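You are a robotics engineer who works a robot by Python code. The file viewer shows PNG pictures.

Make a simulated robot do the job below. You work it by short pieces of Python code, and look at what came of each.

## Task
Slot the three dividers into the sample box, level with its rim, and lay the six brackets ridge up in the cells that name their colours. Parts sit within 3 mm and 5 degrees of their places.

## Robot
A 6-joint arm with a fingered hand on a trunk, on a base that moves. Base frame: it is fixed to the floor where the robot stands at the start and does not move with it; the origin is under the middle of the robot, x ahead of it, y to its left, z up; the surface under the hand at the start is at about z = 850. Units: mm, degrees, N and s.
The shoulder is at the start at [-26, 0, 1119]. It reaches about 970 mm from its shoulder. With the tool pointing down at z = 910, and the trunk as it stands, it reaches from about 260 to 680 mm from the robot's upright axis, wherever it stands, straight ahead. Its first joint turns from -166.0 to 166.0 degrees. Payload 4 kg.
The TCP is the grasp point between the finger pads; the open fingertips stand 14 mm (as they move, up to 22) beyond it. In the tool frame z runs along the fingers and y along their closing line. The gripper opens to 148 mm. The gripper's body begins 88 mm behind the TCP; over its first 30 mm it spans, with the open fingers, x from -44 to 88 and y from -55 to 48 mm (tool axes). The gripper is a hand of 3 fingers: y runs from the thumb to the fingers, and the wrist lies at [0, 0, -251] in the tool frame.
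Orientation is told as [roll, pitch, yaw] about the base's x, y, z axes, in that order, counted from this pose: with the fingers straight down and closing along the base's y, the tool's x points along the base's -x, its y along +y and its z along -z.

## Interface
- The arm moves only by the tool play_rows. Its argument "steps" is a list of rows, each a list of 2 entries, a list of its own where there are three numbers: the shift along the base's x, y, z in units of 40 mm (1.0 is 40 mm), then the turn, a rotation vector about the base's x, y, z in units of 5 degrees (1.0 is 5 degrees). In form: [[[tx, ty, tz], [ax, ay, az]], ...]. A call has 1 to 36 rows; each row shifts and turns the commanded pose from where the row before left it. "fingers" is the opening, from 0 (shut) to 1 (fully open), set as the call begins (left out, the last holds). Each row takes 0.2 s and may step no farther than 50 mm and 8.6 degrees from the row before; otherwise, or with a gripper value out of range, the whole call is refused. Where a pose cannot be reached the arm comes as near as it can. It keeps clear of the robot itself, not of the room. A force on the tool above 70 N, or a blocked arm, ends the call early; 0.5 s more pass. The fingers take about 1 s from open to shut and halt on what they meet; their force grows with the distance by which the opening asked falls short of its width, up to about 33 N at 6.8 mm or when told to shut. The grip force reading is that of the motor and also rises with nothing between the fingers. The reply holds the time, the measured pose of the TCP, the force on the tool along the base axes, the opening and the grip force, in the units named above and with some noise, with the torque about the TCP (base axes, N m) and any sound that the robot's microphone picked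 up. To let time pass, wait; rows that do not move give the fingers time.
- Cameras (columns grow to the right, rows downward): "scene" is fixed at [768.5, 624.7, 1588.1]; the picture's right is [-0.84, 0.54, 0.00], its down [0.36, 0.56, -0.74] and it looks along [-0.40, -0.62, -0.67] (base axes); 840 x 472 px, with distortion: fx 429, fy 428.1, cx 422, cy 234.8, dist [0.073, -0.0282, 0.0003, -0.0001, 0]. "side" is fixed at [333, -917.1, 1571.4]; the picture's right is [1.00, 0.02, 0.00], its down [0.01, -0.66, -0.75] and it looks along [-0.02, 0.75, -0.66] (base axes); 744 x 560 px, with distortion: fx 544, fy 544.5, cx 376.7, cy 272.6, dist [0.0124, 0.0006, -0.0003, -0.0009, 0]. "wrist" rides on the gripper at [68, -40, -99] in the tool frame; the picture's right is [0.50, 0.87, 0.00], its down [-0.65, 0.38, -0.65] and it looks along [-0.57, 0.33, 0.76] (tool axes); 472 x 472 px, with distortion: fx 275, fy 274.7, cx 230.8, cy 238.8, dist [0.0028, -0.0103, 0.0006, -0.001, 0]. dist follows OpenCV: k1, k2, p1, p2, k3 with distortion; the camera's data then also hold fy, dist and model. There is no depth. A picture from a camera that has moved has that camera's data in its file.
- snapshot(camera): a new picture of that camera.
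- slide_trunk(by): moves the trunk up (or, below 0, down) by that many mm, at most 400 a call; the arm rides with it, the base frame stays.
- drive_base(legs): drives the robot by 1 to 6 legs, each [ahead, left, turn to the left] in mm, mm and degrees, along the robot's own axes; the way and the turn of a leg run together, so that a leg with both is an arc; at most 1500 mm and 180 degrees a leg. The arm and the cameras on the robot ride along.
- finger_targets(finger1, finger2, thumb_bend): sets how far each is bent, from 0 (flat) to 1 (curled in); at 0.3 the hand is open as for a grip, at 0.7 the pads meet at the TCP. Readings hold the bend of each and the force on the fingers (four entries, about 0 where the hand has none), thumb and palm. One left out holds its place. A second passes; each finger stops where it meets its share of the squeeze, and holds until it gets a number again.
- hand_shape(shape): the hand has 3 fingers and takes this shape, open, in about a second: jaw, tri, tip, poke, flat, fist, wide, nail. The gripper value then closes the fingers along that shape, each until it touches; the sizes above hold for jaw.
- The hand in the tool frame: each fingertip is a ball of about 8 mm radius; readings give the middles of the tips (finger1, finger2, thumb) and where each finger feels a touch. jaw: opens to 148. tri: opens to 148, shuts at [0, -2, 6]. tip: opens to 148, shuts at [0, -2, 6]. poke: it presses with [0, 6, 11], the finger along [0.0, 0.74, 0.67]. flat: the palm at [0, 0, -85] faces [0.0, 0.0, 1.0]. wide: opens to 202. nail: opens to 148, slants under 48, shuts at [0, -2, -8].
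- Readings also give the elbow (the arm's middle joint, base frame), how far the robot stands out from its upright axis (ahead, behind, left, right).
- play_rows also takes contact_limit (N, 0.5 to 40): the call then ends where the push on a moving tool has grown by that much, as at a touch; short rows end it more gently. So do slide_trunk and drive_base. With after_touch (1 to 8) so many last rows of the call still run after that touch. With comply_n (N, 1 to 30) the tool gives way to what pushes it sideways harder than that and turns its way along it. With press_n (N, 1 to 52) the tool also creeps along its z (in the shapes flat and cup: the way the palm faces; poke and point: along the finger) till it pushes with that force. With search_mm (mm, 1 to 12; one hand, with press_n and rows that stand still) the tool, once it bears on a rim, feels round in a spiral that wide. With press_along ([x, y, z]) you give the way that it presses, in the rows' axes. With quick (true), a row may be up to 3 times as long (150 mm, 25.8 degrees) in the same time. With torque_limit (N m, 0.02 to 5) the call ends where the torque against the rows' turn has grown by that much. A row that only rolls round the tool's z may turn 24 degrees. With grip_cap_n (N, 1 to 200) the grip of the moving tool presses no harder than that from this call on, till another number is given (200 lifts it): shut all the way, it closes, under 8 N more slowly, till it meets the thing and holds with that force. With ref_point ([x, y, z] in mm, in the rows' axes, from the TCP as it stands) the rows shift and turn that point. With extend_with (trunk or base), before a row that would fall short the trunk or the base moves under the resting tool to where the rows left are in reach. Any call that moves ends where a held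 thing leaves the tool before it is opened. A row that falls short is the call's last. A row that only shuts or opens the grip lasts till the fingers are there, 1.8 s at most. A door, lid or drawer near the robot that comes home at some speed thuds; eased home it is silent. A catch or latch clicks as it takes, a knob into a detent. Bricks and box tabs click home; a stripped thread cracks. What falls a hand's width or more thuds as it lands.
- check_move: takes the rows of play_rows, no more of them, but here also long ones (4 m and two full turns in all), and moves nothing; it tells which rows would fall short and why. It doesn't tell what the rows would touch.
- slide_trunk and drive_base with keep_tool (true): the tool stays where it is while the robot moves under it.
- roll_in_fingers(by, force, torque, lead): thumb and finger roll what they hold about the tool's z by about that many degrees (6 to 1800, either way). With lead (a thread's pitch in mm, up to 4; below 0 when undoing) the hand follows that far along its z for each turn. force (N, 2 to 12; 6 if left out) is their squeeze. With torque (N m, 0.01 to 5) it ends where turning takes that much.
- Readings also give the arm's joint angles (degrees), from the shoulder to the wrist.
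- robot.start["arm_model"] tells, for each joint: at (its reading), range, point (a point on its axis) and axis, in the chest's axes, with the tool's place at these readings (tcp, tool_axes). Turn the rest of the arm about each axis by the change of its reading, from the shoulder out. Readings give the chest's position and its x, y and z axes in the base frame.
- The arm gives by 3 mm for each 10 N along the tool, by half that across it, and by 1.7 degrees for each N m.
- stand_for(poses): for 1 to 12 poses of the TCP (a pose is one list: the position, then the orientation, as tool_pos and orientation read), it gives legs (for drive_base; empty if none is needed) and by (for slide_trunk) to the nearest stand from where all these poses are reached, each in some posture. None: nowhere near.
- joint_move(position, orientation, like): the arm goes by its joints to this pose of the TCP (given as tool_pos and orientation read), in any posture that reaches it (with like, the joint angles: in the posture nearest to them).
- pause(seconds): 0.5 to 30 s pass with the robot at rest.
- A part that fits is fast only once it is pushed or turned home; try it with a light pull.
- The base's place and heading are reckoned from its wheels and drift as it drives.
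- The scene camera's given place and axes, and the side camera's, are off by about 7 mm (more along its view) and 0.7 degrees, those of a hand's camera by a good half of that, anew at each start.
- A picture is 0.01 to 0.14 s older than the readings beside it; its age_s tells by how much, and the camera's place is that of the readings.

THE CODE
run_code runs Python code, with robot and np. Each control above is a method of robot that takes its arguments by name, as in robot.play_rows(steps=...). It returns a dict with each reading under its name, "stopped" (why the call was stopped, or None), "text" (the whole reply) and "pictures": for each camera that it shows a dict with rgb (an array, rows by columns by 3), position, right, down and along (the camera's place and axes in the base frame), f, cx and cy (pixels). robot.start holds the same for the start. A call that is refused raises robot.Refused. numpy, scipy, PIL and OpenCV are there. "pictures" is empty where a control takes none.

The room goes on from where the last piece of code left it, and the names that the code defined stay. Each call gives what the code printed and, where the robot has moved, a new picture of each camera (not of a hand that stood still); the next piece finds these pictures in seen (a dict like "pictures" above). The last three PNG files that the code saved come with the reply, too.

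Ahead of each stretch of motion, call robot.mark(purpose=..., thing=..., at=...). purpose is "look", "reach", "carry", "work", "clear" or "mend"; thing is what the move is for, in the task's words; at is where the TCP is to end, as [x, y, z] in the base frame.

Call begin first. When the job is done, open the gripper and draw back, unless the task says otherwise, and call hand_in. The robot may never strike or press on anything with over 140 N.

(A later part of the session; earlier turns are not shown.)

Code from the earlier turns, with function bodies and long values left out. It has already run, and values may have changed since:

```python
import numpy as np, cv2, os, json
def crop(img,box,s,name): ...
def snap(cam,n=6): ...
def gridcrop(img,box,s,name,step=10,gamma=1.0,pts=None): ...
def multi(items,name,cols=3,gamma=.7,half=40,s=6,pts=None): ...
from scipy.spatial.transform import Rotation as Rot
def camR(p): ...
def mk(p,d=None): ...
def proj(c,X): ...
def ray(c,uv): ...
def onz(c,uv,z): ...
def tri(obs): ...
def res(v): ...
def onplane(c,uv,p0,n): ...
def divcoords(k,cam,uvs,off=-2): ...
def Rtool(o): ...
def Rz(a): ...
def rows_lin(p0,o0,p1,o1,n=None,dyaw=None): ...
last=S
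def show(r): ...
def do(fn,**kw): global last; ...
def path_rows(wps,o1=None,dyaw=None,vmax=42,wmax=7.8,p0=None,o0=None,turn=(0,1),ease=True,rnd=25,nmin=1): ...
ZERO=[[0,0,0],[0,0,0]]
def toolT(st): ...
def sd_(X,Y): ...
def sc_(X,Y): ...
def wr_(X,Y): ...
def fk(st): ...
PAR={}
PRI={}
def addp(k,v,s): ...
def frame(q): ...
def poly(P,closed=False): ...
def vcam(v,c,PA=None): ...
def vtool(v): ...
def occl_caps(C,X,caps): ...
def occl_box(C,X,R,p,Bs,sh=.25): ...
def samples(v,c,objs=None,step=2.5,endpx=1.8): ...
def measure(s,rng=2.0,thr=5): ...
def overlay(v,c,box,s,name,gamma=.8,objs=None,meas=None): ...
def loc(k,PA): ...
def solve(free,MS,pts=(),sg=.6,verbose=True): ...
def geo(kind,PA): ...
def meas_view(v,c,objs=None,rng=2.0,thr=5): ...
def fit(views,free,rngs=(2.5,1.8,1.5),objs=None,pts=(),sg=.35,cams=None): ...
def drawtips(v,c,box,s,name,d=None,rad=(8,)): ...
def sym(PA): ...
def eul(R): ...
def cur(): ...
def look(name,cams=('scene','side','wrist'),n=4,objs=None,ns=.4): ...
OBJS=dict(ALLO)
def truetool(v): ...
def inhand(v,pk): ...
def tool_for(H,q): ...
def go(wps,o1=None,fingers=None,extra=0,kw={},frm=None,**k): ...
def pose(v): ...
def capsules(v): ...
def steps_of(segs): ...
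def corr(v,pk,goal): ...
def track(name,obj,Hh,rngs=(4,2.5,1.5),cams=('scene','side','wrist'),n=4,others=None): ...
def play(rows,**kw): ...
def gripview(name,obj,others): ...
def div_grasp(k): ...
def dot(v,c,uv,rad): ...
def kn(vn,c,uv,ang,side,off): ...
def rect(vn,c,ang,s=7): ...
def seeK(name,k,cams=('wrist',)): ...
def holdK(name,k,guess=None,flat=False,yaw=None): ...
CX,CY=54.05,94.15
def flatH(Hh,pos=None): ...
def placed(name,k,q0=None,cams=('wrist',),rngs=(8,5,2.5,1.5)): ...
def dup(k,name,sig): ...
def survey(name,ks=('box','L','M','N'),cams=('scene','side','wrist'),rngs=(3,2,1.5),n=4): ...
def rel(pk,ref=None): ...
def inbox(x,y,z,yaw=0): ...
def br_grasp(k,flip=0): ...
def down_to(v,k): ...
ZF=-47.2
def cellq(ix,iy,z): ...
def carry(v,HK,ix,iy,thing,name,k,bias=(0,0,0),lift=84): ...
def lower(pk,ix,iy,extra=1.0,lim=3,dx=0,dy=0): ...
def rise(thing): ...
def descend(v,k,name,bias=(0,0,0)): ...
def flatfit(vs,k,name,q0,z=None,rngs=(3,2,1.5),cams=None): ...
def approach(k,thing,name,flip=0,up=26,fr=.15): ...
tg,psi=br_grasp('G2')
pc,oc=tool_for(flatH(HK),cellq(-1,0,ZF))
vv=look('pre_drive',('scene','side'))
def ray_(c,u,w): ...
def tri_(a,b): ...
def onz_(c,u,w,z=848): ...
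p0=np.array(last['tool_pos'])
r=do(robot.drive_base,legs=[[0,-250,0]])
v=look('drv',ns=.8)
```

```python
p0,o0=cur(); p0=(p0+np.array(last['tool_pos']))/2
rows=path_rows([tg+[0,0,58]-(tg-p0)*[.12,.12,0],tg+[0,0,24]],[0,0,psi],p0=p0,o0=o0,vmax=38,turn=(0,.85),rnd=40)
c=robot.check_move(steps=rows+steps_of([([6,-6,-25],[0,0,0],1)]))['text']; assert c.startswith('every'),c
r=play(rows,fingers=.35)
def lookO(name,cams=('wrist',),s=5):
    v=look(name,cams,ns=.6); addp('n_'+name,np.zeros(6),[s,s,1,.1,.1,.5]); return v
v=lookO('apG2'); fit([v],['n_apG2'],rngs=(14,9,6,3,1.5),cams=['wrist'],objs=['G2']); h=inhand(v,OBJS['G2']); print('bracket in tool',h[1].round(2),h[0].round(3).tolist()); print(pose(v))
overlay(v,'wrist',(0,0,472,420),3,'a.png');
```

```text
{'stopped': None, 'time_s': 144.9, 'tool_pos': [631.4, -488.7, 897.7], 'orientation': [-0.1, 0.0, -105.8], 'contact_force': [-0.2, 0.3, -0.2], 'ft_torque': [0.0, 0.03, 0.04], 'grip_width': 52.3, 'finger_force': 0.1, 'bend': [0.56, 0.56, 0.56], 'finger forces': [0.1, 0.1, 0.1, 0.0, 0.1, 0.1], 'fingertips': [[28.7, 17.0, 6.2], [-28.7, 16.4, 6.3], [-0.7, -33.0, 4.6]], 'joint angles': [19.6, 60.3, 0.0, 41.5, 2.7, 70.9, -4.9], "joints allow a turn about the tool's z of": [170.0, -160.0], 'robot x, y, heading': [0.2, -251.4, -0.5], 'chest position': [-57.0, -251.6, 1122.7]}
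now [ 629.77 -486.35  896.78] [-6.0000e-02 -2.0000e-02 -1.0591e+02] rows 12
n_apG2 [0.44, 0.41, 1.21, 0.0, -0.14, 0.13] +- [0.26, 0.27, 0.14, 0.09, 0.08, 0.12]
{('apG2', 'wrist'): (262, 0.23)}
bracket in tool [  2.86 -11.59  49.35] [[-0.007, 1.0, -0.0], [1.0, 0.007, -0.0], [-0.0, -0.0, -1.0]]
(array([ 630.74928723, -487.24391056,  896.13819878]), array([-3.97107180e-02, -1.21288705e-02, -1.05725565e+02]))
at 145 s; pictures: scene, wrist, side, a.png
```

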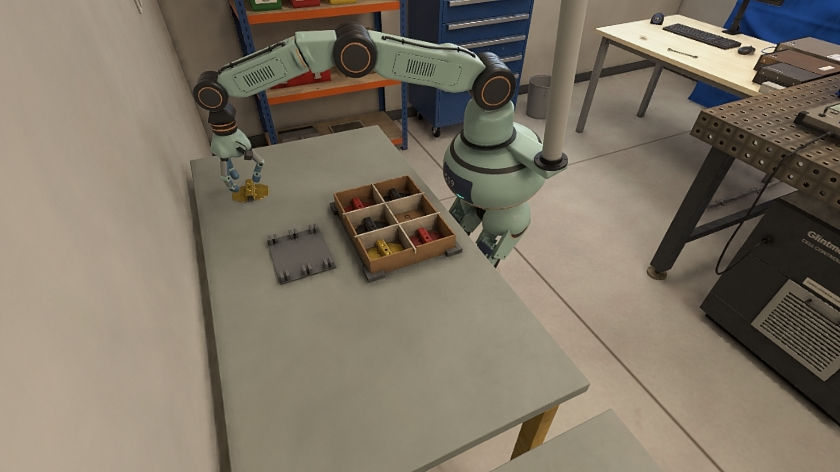

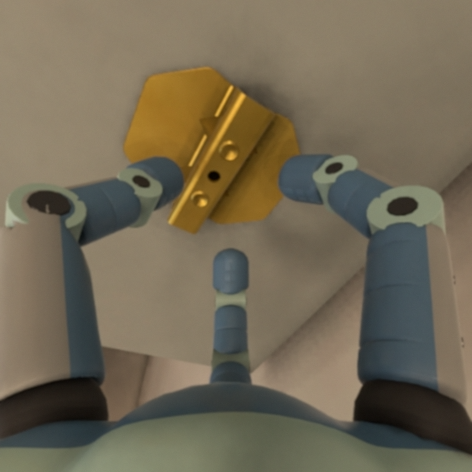

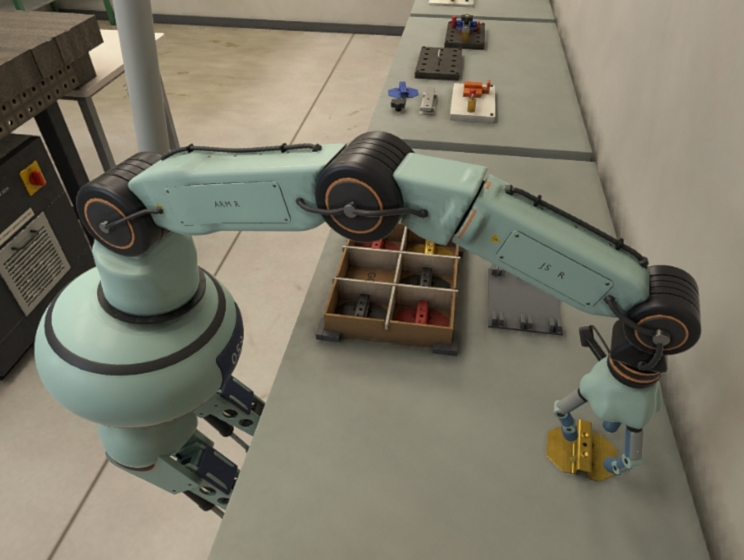

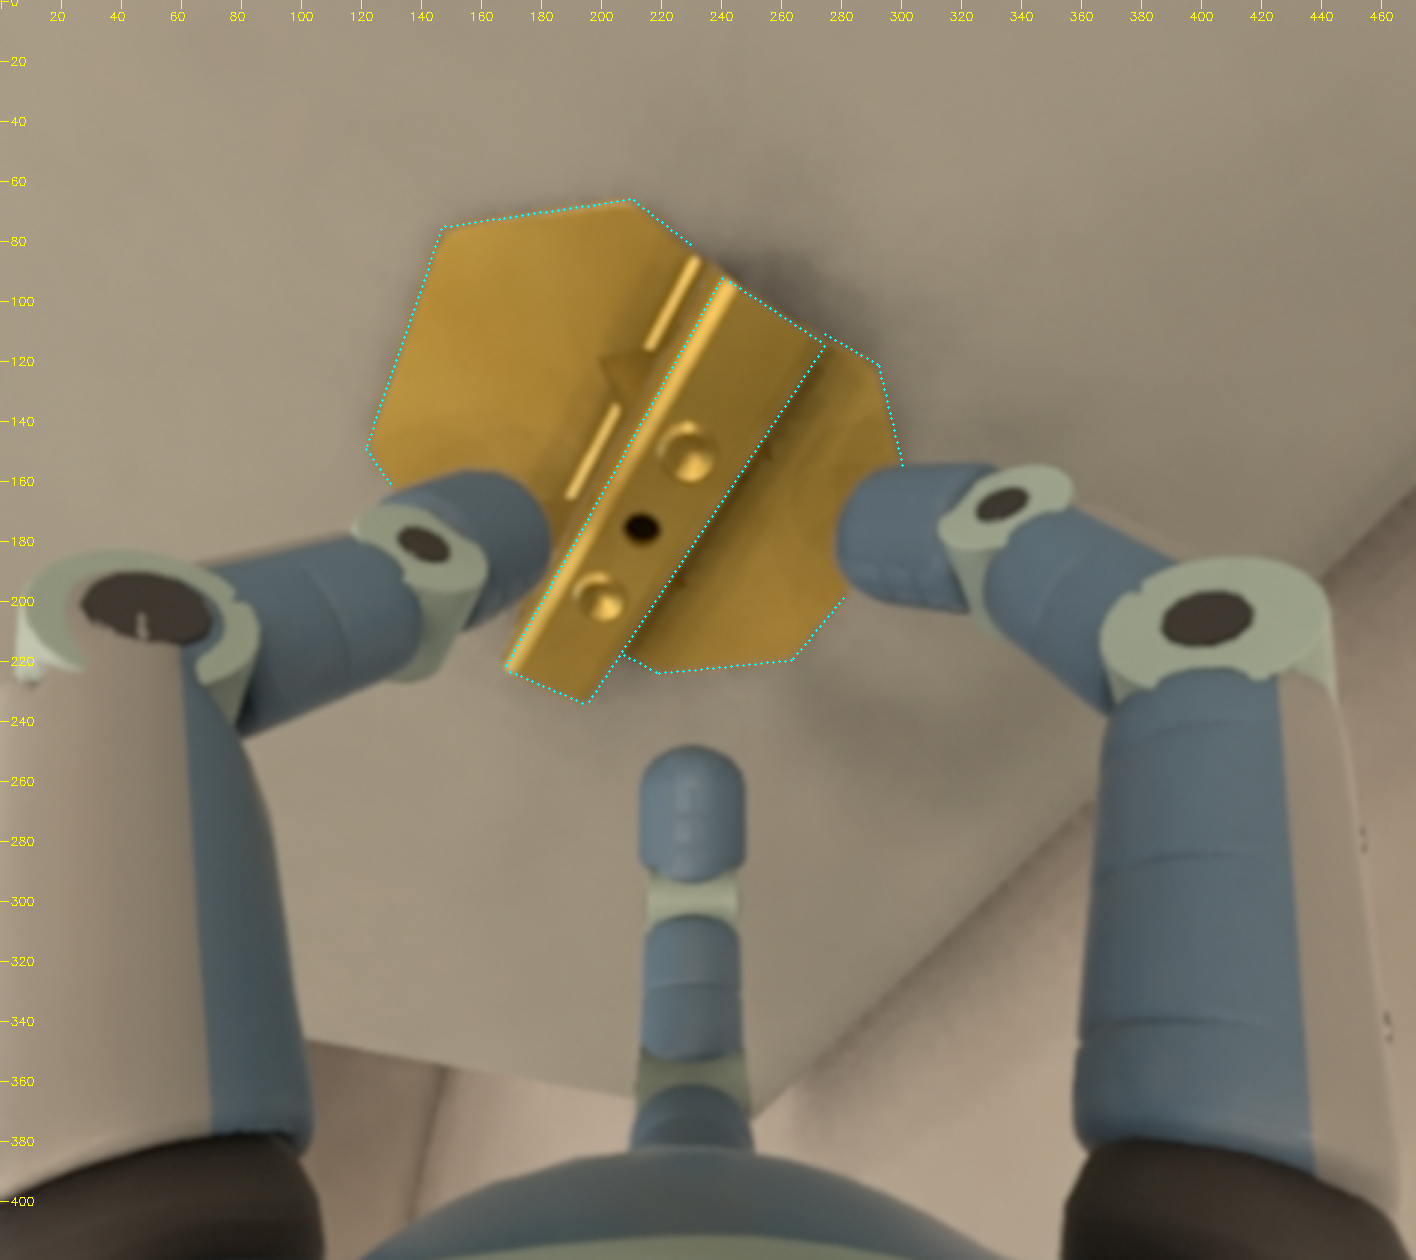

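```python
d,rv=down_to(v,'G2'); d=d+[-.7,-.9,.3]
r=play(steps_of([([d[0],d[1],d[2]*.3],rv,1),([0,0,d[2]*.7],[0,0,0],2)]))
v=lookO('atG2',s=2); fit([v],['n_atG2'],rngs=(8,5,3,1.5),cams=['wrist'],objs=['G2']); h=inhand(v,OBJS['G2']); print('bracket in tool',h[1].round(2),h[0].round(3).tolist())
```

```text
shift [  1.53   2.54 -23.85] turn -0.42
{'stopped': None, 'time_s': 145.8, 'tool_pos': [633.6, -484.5, 872.3], 'orientation': [0.0, 0.0, -106.7], 'contact_force': [0.5, 0.2, 0.4], 'ft_torque': [0.01, 0.0, 0.0], 'grip_width': 52.3, 'finger_force': 0.1, 'bend': [0.56, 0.56, 0.56], 'finger forces': [0.0, 0.0, 0.1, 0.1, 0.0, 0.0], 'fingertips': [[28.7, 17.0, 6.2], [-28.7, 16.4, 6.3], [-0.7, -33.0, 4.6]], 'joint angles': [19.2, 62.6, 0.0, 40.9, 2.7, 69.2, -3.7], "joints allow a turn about the tool's z of": [170.0, -160.0], 'robot x, y, heading': [0.2, -251.4, -0.5], 'chest position': [-57.0, -251.7, 1122.7]}
now [ 633.9  -483.59  870.23] [-7.0000e-02 -6.0000e-02 -1.0677e+02] rows 3
n_atG2 [-0.44, 1.22, -0.45, -0.02, -0.12, 0.26] +- [0.23, 0.23, 0.12, 0.08, 0.09, 0.12]
{('atG2', 'wrist'): (271, 0.36)}
bracket in tool [ -1.04 -13.69  24.58] [[0.006, 1.0, -0.001], [1.0, -0.006, -0.002], [-0.002, -0.001, -1.0]]
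at 146 s; pictures: scene, wrist, side
```

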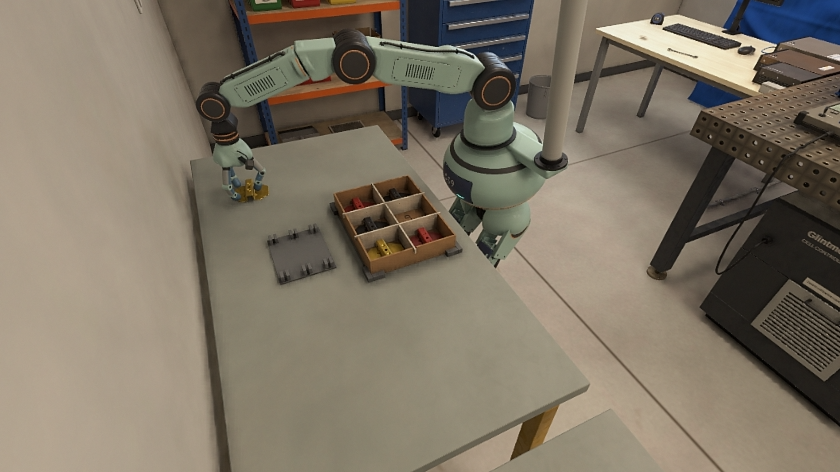

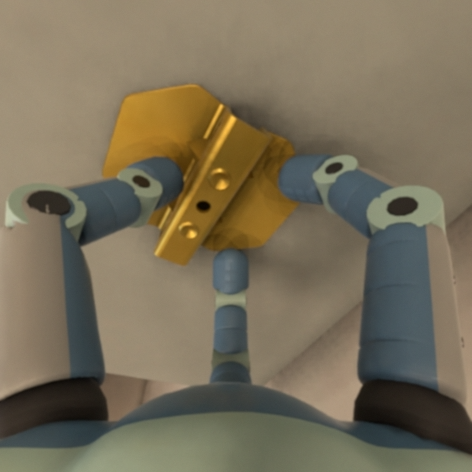

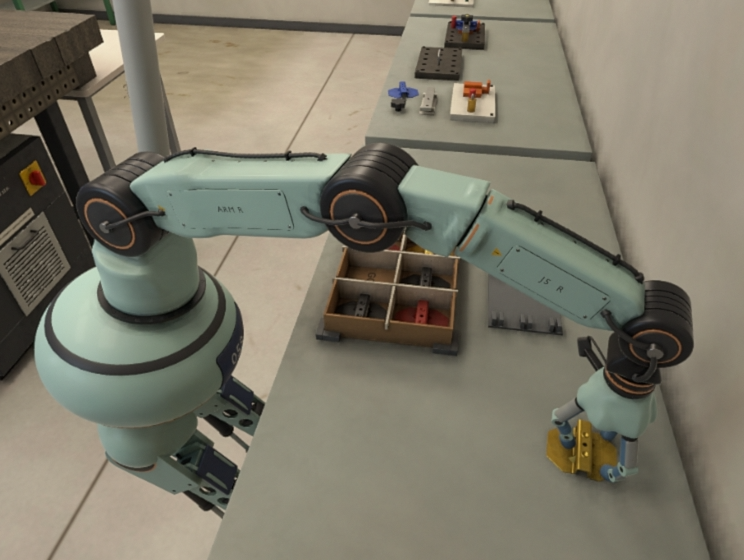

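```python
d,rv=down_to(v,'G2')
r=play(steps_of([(d*[.7,.7,1.],rv*0,1)]))
v=lookO('atG2b',s=2); fit([v],['n_atG2b'],rngs=(8,5,3,1.5),cams=['wrist'],objs=['G2']); h=inhand(v,OBJS['G2']); print('bracket in tool',h[1].round(2),h[0].round(3).tolist())
```

```text
shift [-1.53 -0.63  0.93] turn 0.35
{'stopped': None, 'time_s': 146.4, 'tool_pos': [633.2, -485.8, 874.2], 'orientation': [0.0, 0.0, -106.7], 'contact_force': [0.9, 0.6, -0.5], 'ft_torque': [-0.01, -0.02, -0.02], 'grip_width': 52.3, 'finger_force': 0.0, 'bend': [0.56, 0.56, 0.56], 'finger forces': [0.0, 0.1, 0.0, 0.0, 0.0, 0.0], 'fingertips': [[28.7, 17.0, 6.2], [-28.7, 16.4, 6.3], [-0.7, -33.0, 4.6]], 'joint angles': [19.3, 62.3, 0.0, 41.2, 2.7, 69.1, -3.9], "joints allow a turn about the tool's z of": [170.0, -160.0], 'robot x, y, heading': [0.2, -251.4, -0.5], 'chest position': [-57.1, -251.7, 1122.7]}
now [ 632.37 -485.59  875.15] [-3.0000e-02 -6.0000e-02 -1.0669e+02] rows 1
n_atG2b [0.58, -1.51, 1.49, -0.02, -0.13, 0.21] +- [0.23, 0.23, 0.13, 0.08, 0.09, 0.12]
{('atG2b', 'wrist'): (278, 0.32)}
bracket in tool [  0.1  -13.34  26.23] [[0.005, 1.0, -0.001], [1.0, -0.005, -0.001], [-0.001, -0.001, -1.0]]
at 146 s; pictures: scene, wrist, side
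```

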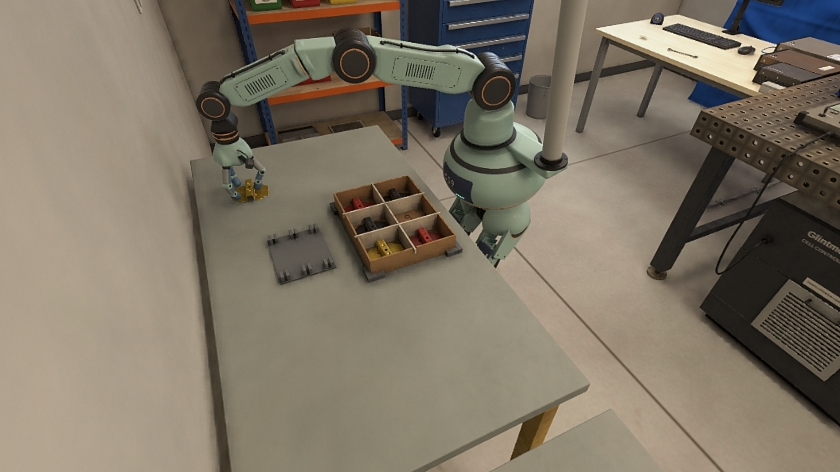

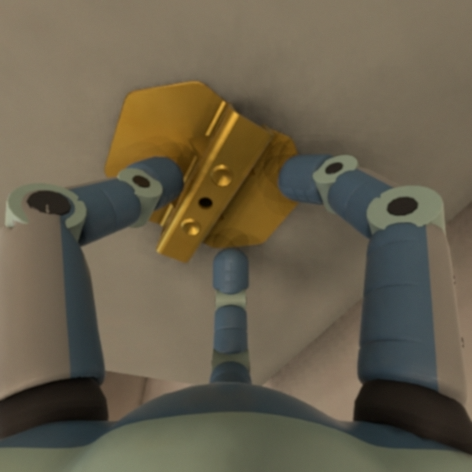

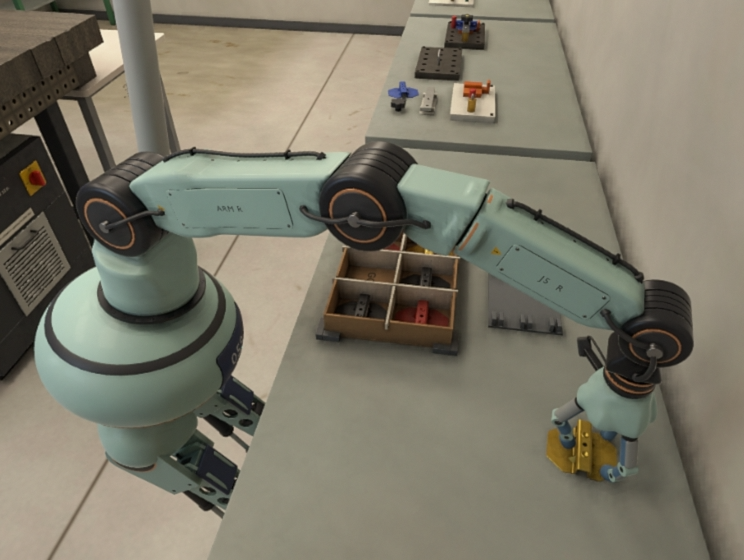

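```python
r=play([ZERO]*3,fingers=0.,grip_cap_n=12)
v,pk,HK=holdK('hG2','G2',[0,-12.5,25.6])
overlay(v,'wrist',(100,60,340,300),5,'a.png')
```

```text
{'stopped': None, 'time_s': 149.2, 'tool_pos': [632.8, -485.8, 873.4], 'orientation': [0.0, 0.0, -106.7], 'contact_force': [0.3, 0.2, 1.0], 'mean force': [-0.02, 0.06, -0.08], 'ft_torque': [0.0, -0.03, 0.01], 'grip_width': 21.4, 'finger_force': 12.2, 'bend': [0.71, 0.71, 0.58], 'finger forces': [0.1, 0.0, 0.0, 0.0, 9.9, 0.0], 'fingertips': [[5.1, 2.9, 5.0], [-5.8, 3.6, 4.6], [0.9, -28.1, 5.2]], 'touch': [None, None, [0.0, -23.7, 5.3]], 'joint angles': [19.3, 62.3, 0.0, 41.3, 2.7, 69.0, -3.9], "joints allow a turn about the tool's z of": [170.0, -160.0], 'robot x, y, heading': [0.2, -251.4, -0.5], 'chest position': [-57.0, -251.7, 1122.6]}
now [ 631.71 -484.42  873.76] [-1.000e-01 -2.000e-02 -1.068e+02] rows 3
G2_hG2 [619.72, -481.26, 847.93, -1.04, 0.01, -17.43] +- [0.04, 0.06, 0.13, 0.15, 0.17, 0.09]
{('hG2', 'wrist'): (213, 0.23)}
in hand [ -0.43 -12.35  25.85] [[-0.011, 1.0, 0.018], [1.0, 0.011, -0.001], [-0.002, 0.018, -1.0]]
at 149 s; pictures: scene, wrist, side, a.png
```

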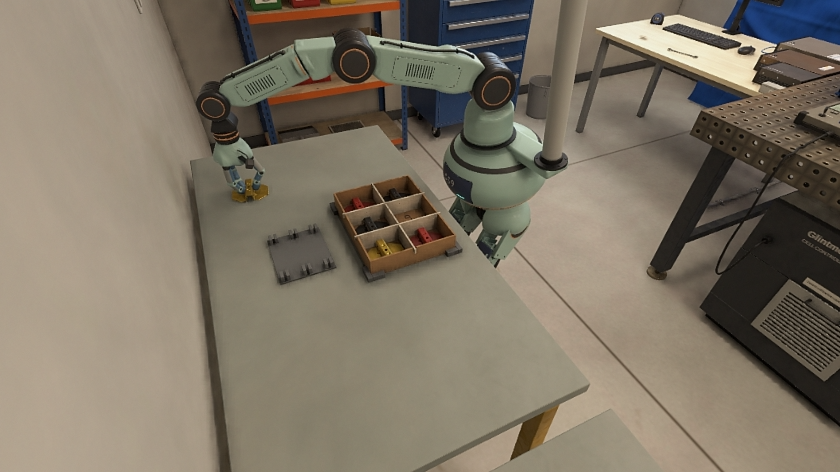

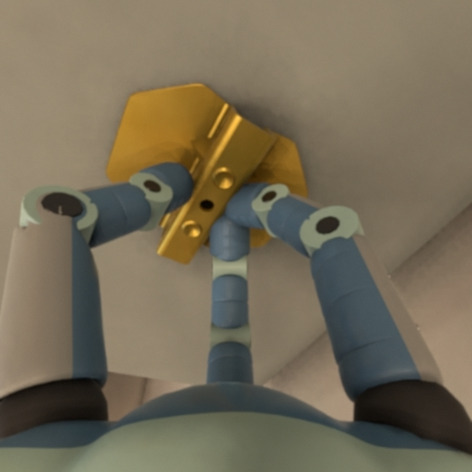

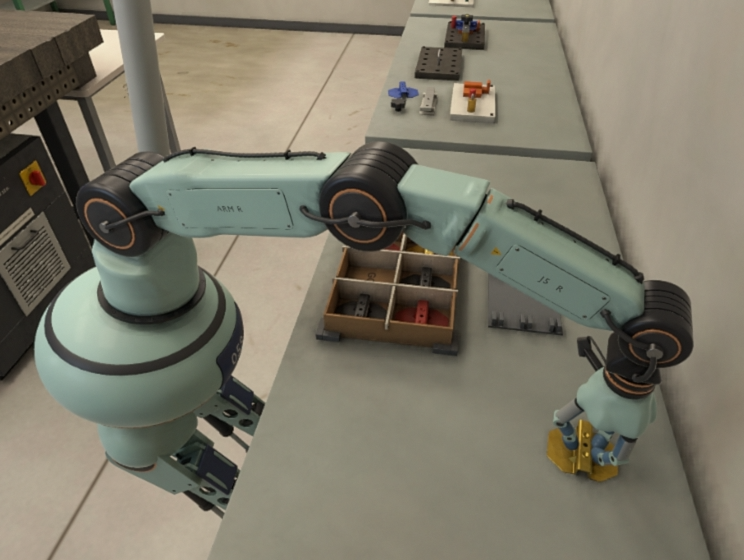

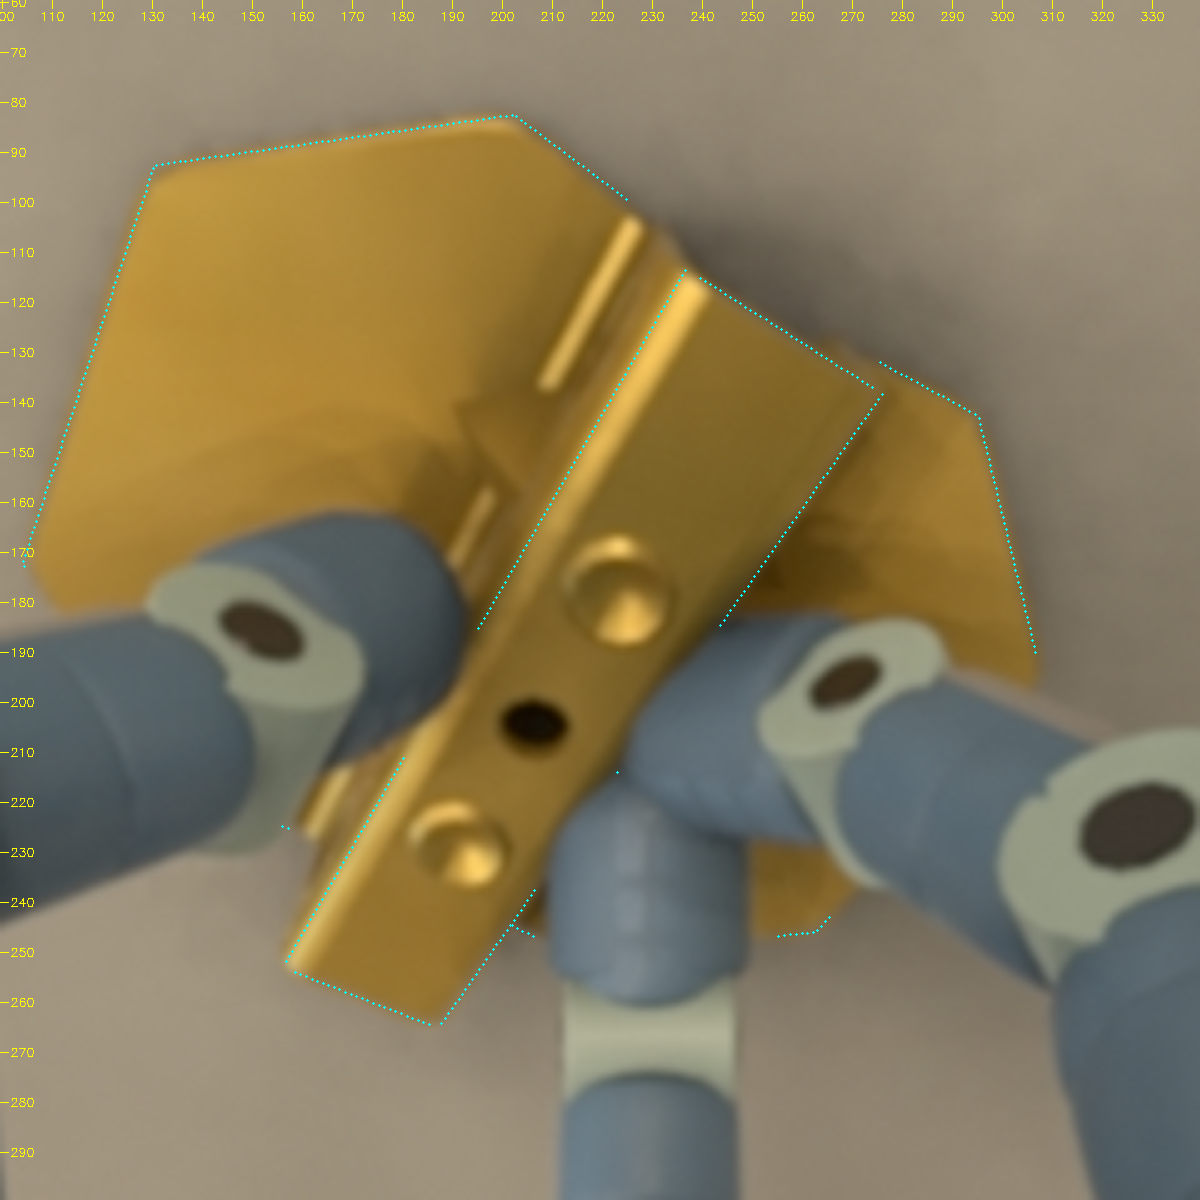

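```python
p0,o0=pose(v); p0=(p0+np.array(last['tool_pos']))/2
pt,ot=tool_for(flatH(HK),cellq(-1,0,11)); print(pt.round(1),ot.round(1)); assert abs(ot[2]+98)<12
robot.mark(purpose='carry',thing='gold bracket',at=(pt+[0,0,ZF-11]).tolist())
rows=path_rows([p0+[0,0,84]+(pt-p0)*[.08,.08,0],pt+[0,0,24],pt],ot,p0=p0,o0=o0,turn=(.1,.9),vmax=38,rnd=26)
c=robot.check_move(steps=rows)['text']; assert c.startswith('every'),c
r=play(rows+[ZERO])
def trackO(name,obj,Hh,cams=('wrist',),r0=(10,6,4,2.5,1.5),r1=(4,2.5,1.5)):
    pk=obj+'_'+name; addp(pk,np.zeros(6),[5,5,5,3,3,3]); OBJS[obj]=pk
    v=lookO(name,cams,s=2)
    def init():
        R,p=truetool(v); PAR[pk]=np.r_[p+R@Hh[1],Rot.from_matrix(R@Hh[0]).as_euler('xyz',degrees=True)]; PRI[pk]=PAR[pk].copy()
    init(); fit([v],['n_'+name],rngs=r0,objs=['box','L','M','N'],cams=['wrist']); init(); print('by first in-hand pose',rel(pk))
    fit([v],[pk],rngs=r1,objs=[obj]); print('rel',rel(pk)); Hn=inhand(v,pk); print('in hand',Hn[1].round(2),Rot.from_matrix(Hn[0]@Hh[0].T).as_rotvec(degrees=True).round(2))
    return v,pk,Hn
v,pk,HK2=trackO('ovG2','G2',HK,cams=('scene','side','wrist')); overlay(v,'wrist',(0,0,472,420),3,'a.png');
```

```text
[ 315.7 -126.1  935.1] [  0.    0.  -97.3]
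{'stopped': None, 'time_s': 153.0, 'tool_pos': [317.4, -126.9, 936.1], 'orientation': [0.1, -0.1, -97.2], 'contact_force': [-0.1, -0.1, -0.7], 'ft_torque': [0.0, 0.02, 0.01], 'grip_width': 21.3, 'finger_force': 11.8, 'bend': [0.71, 0.71, 0.58], 'finger forces': [0.0, 0.0, 0.1, 0.0, 9.8, 0.0], 'fingertips': [[5.1, 2.9, 5.0], [-5.8, 3.6, 4.6], [0.9, -28.1, 5.2]], 'touch': [None, None, [-0.2, -23.2, 4.3]], 'joint angles': [-20.9, 10.9, 0.0, 130.7, -5.6, 31.0, 32.3], "joints allow a turn about the tool's z of": [140.0, -200.0], 'robot x, y, heading': [0.2, -251.4, -0.5], 'chest position': [-57.0, -251.7, 1122.7]}
now [ 315.39 -126.97  934.44] [ 1.300e-01  4.000e-02 -9.719e+01] rows 18
n_ovG2 [1.09, 0.68, -0.43, 0.0, 0.24, 0.14] +- [0.13, 0.11, 0.07, 0.03, 0.04, 0.03]
{('ovG2', 'wrist'): (1079, 0.27)}
by first in-hand pose (array([-53.67,  -0.94,  11.08]), array([-1.11,  0.01,  0.11]))
G2_ovG2 [303.79, -125.53, 910.09, -1.28, -0.07, -7.49] +- [0.04, 0.05, 0.1, 0.12, 0.15, 0.08]
{('ovG2', 'scene'): (29, 0.2), ('ovG2', 'side'): (43, 0.34), ('ovG2', 'wrist'): (220, 0.31)}
rel (array([-53.54,  -0.55,  11.79]), array([-1.28, -0.08,  0.48]))
in hand [ -0.05 -12.22  25.14] [-0.08 -0.17 -0.37]
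at 153 s; pictures: scene, wrist, side, a.png
```

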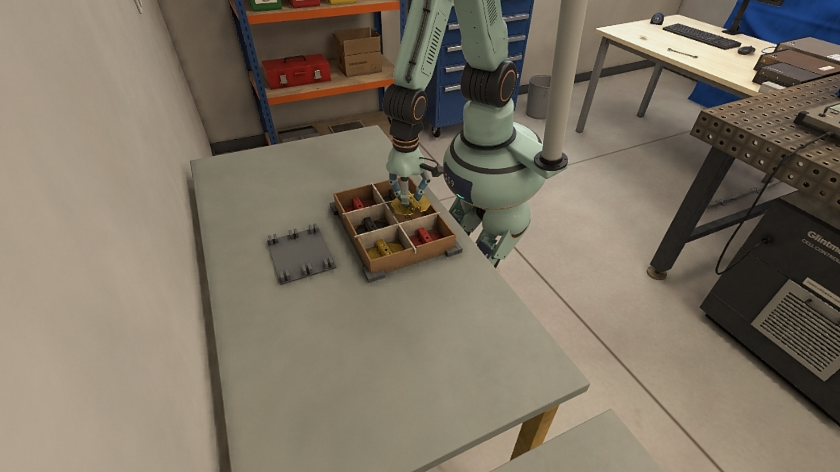

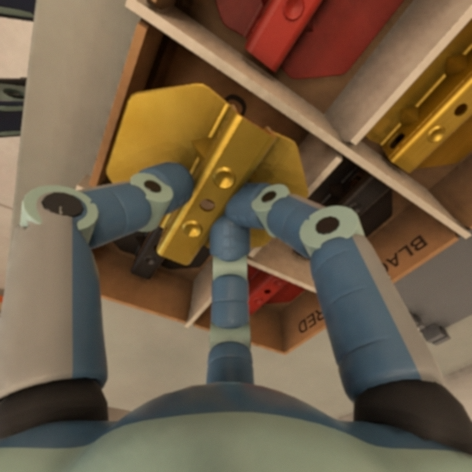

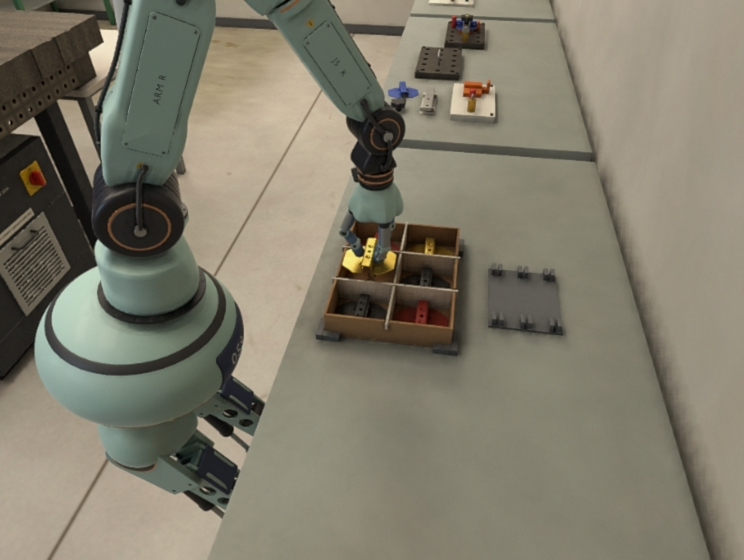

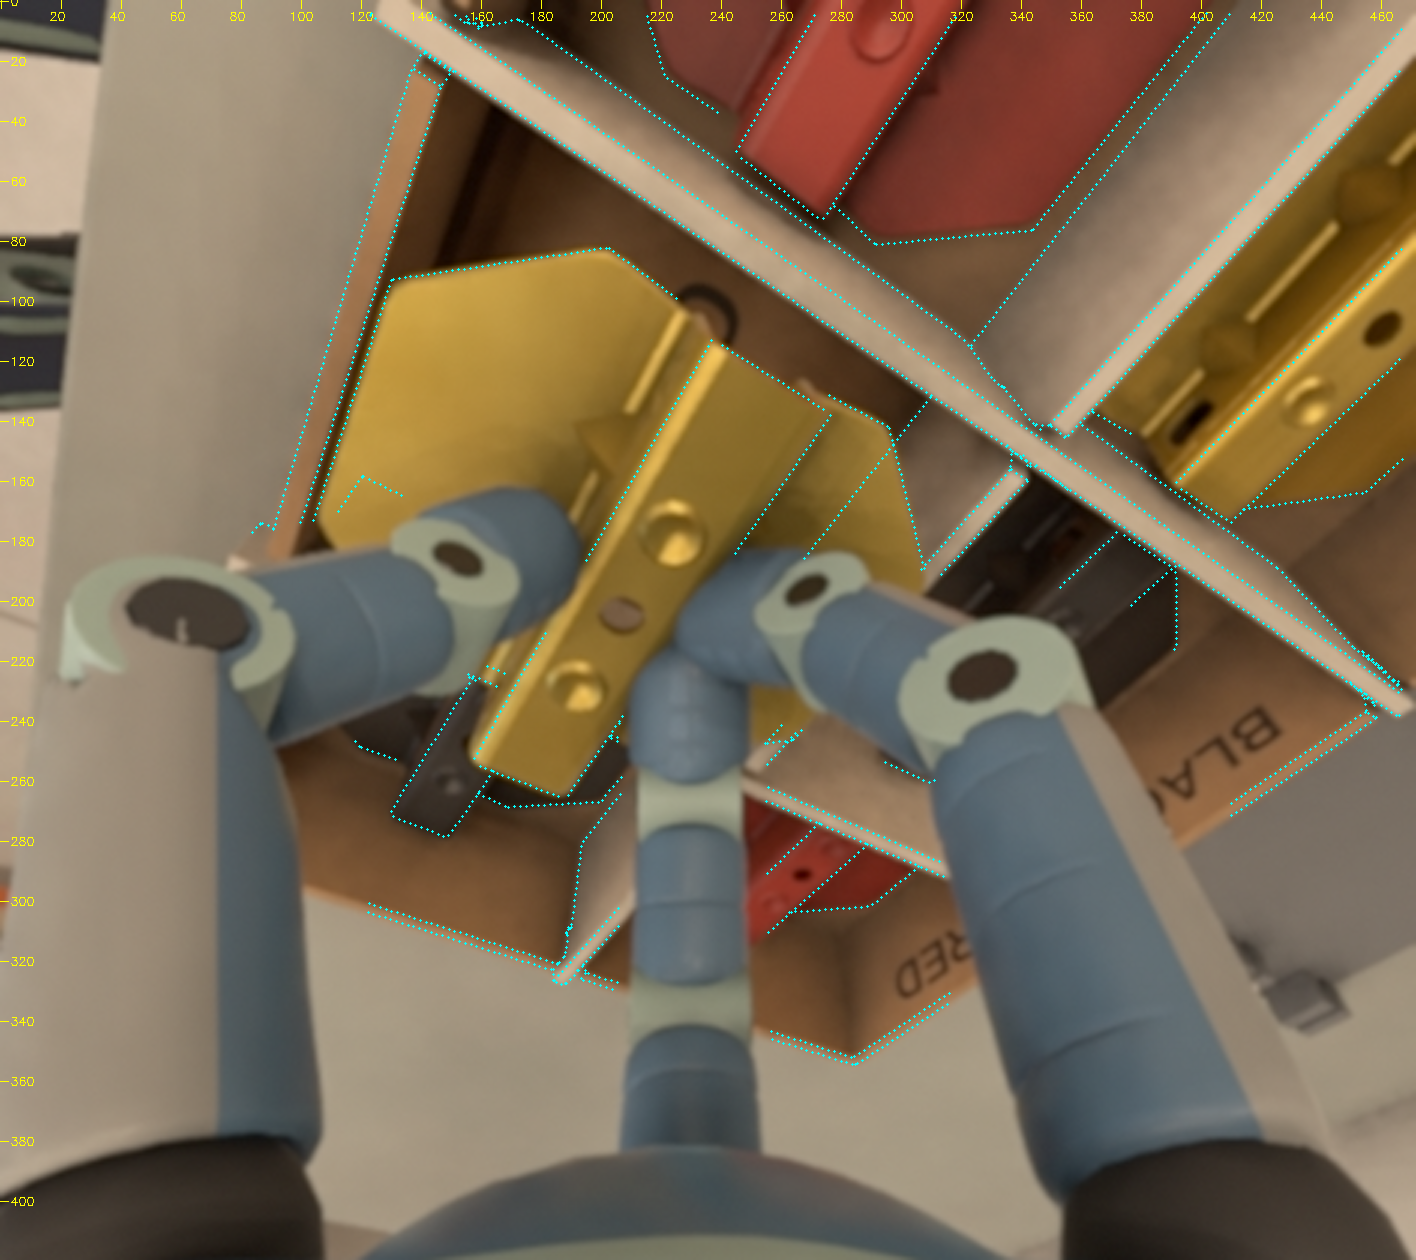

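```python
vov=v
r=lower(pk,-1,0,dx=0.3,dy=-0.3,extra=0.5)
v,pk,HK3=trackO('dnG2','G2',HK); overlay(v,'wrist',(0,0,472,420),3,'a.png',gamma=.7);
```

```text
lower [ -0.17   0.28 -59.49] -0.48
{'stopped': "stopped in row 13: the force on the tool changed by as much as was asked; the commanded pose now lies on the row's line, as far along as the tool got", 'time_s': 156.5, 'tool_pos': [316.1, -127.3, 876.5], 'orientation': [0.1, 0.1, -97.7], 'contact_force': [0.0, 0.3, 1.7], 'ft_torque': [-0.01, 0.02, -0.02], 'grip_width': 21.4, 'finger_force': 12.4, 'bend': [0.71, 0.71, 0.58], 'finger forces': [0.0, 0.0, 0.0, 0.0, 10.2, 0.1], 'fingertips': [[5.1, 2.9, 5.0], [-5.8, 3.6, 4.6], [0.9, -28.1, 5.2]], 'touch': [None, None, [0.3, -22.9, 5.0]], 'joint angles': [-20.6, 19.5, 0.0, 131.8, -7.6, 21.3, 34.8], "joints allow a turn about the tool's z of": [140.0, -210.0], 'robot x, y, heading': [0.2, -251.4, -0.5], 'chest position': [-57.1, -251.7, 1122.6], 'stopped in row 13': "the force on the tool changed by as much as was asked; the commanded pose now lies on the row's line, as far along as the tool got"}
now [ 314.95 -126.61  876.57] [  0.12   0.18 -97.71] rows 13
n_dnG2 [0.91, -0.26, -0.46, -0.01, 0.18, 0.15] +- [0.09, 0.07, 0.04, 0.03, 0.04, 0.03]
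{('dnG2', 'wrist'): (1033, 0.2)}
by first in-hand pose (array([-54.56,   0.15, -47.39]), array([-0.94, -0.01, -0.36]))
G2_dnG2 [303.01, -124.63, 852.02, 1.05, 0.21, -8.03] +- [0.04, 0.08, 0.21, 0.43, 0.23, 0.11]
{('dnG2', 'wrist'): (151, 0.2)}
rel (array([-54.43,   0.24, -46.29]), array([ 1.05,  0.2 , -0.06]))
in hand [ -0.34 -12.22  24.74] [ 0.2   2.   -0.31]
at 156 s; pictures: scene, wrist, side, a.png
```

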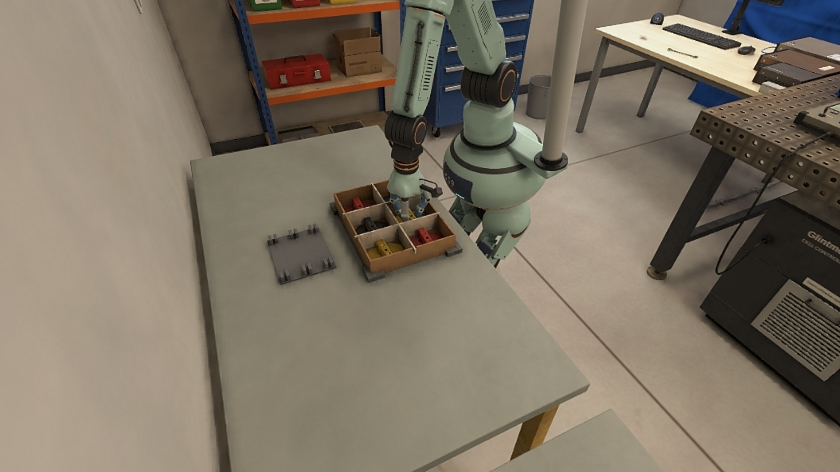

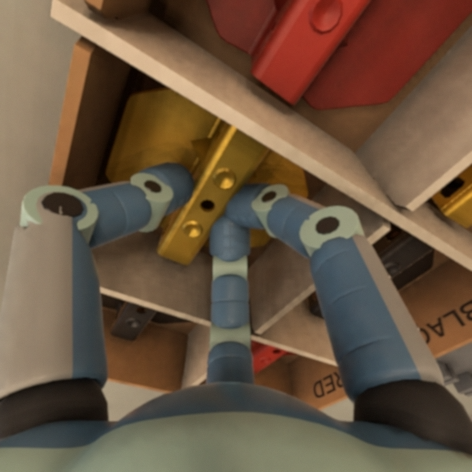

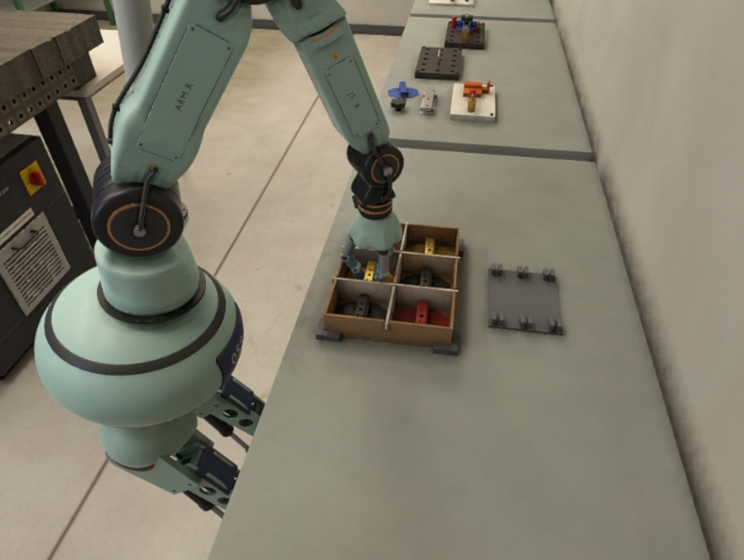

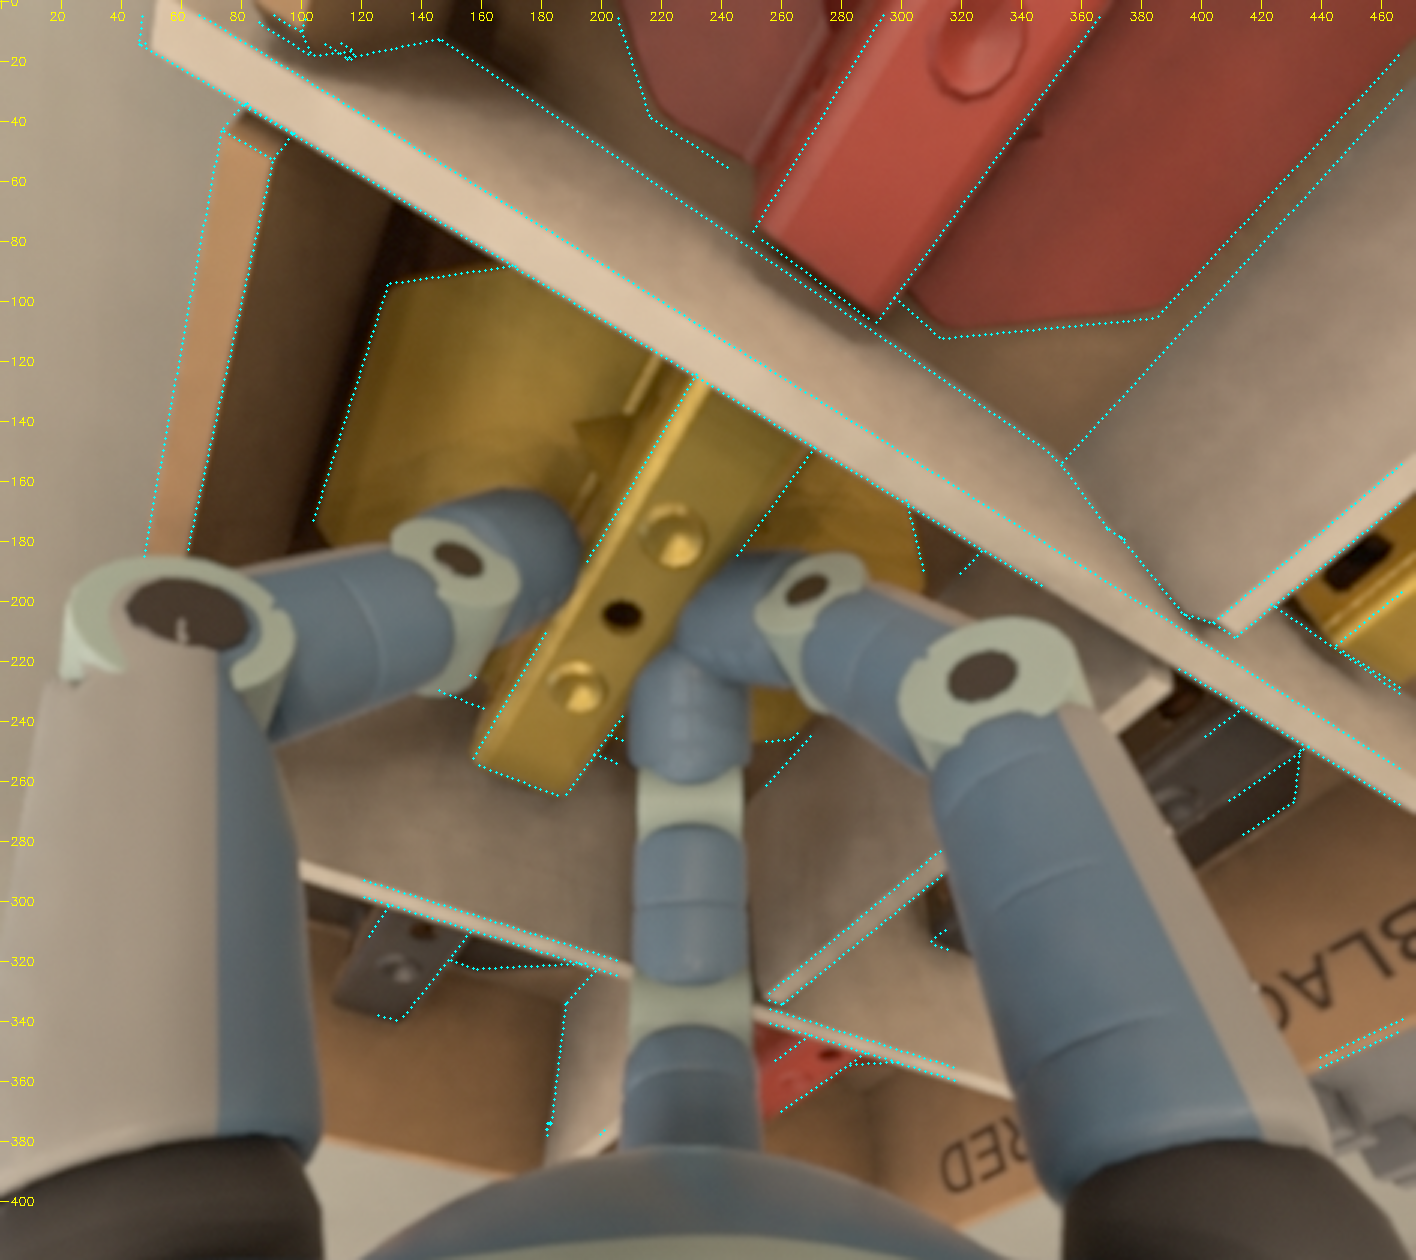

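```python
vdn=v
robot.mark(purpose='clear',thing='gold bracket',at=(np.array(last['tool_pos'])+[0,0,110]).tolist())
r=do(robot.finger_targets,finger1=.676,finger2=.676,thumb_bend=.572)
v=lookO('relG2',s=2); fit([v],['n_relG2'],rngs=(10,6,4,2.5,1.5),objs=['box','L','M','N'],cams=['wrist'])
pk=flatfit([v],'G2','f1',inbox(-CX-.8,0,ZF,0),ZF,rngs=(5,3,2,1.5)); print(inhand(v,pk)[1].round(2))
overlay(v,'wrist',(0,0,472,420),3,'a.png',gamma=.7); vrel=v
```

```text
{'stopped': None, 'time_s': 157.7, 'tool_pos': [315.7, -125.8, 877.7], 'orientation': [0.2, 0.1, -97.7], 'contact_force': [-0.2, -1.4, -0.1], 'mean force': [-0.17, -0.31, 0.19], 'ft_torque': [0.02, -0.04, 0.01], 'grip_width': 21.9, 'finger_force': 2.3, 'bend': [0.66, 0.67, 0.58], 'finger forces': [1.6, 1.3, 0.0, 0.0, 1.7, 0.0], 'fingertips': [[14.2, 7.8, 5.5], [-11.9, 7.5, 5.7], [-0.2, -25.7, 4.1]], 'touch': [[16.2, 3.1, 10.2], [-12.5, 2.5, 9.1], [0.2, -18.7, 3.8]], 'joint angles': [-20.7, 19.6, 0.0, 131.8, -7.8, 21.1, 35.1], 'robot x, y, heading': [0.2, -251.4, -0.5], 'chest position': [-57.1, -251.7, 1122.6]}
n_relG2 [-0.54, -0.1, 0.14, -0.13, 0.08, 0.15] +- [0.09, 0.07, 0.04, 0.03, 0.04, 0.03]
{('relG2', 'wrist'): (686, 0.26)}
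G2_f1 [303.95, -124.15, 851.1, -0.0, -0.0, -3.28] +- [0.09, 0.1, 0.02, 0.02, 0.02, 0.17]
{('relG2', 'wrist'): (85, 0.54)}
in box (array([-53.57,   0.84, -47.21]), array([ 0.  , -0.01,  4.69]))
[ -0.76 -10.95  25.16]
at 158 s; pictures: scene, wrist, side, a.png
```

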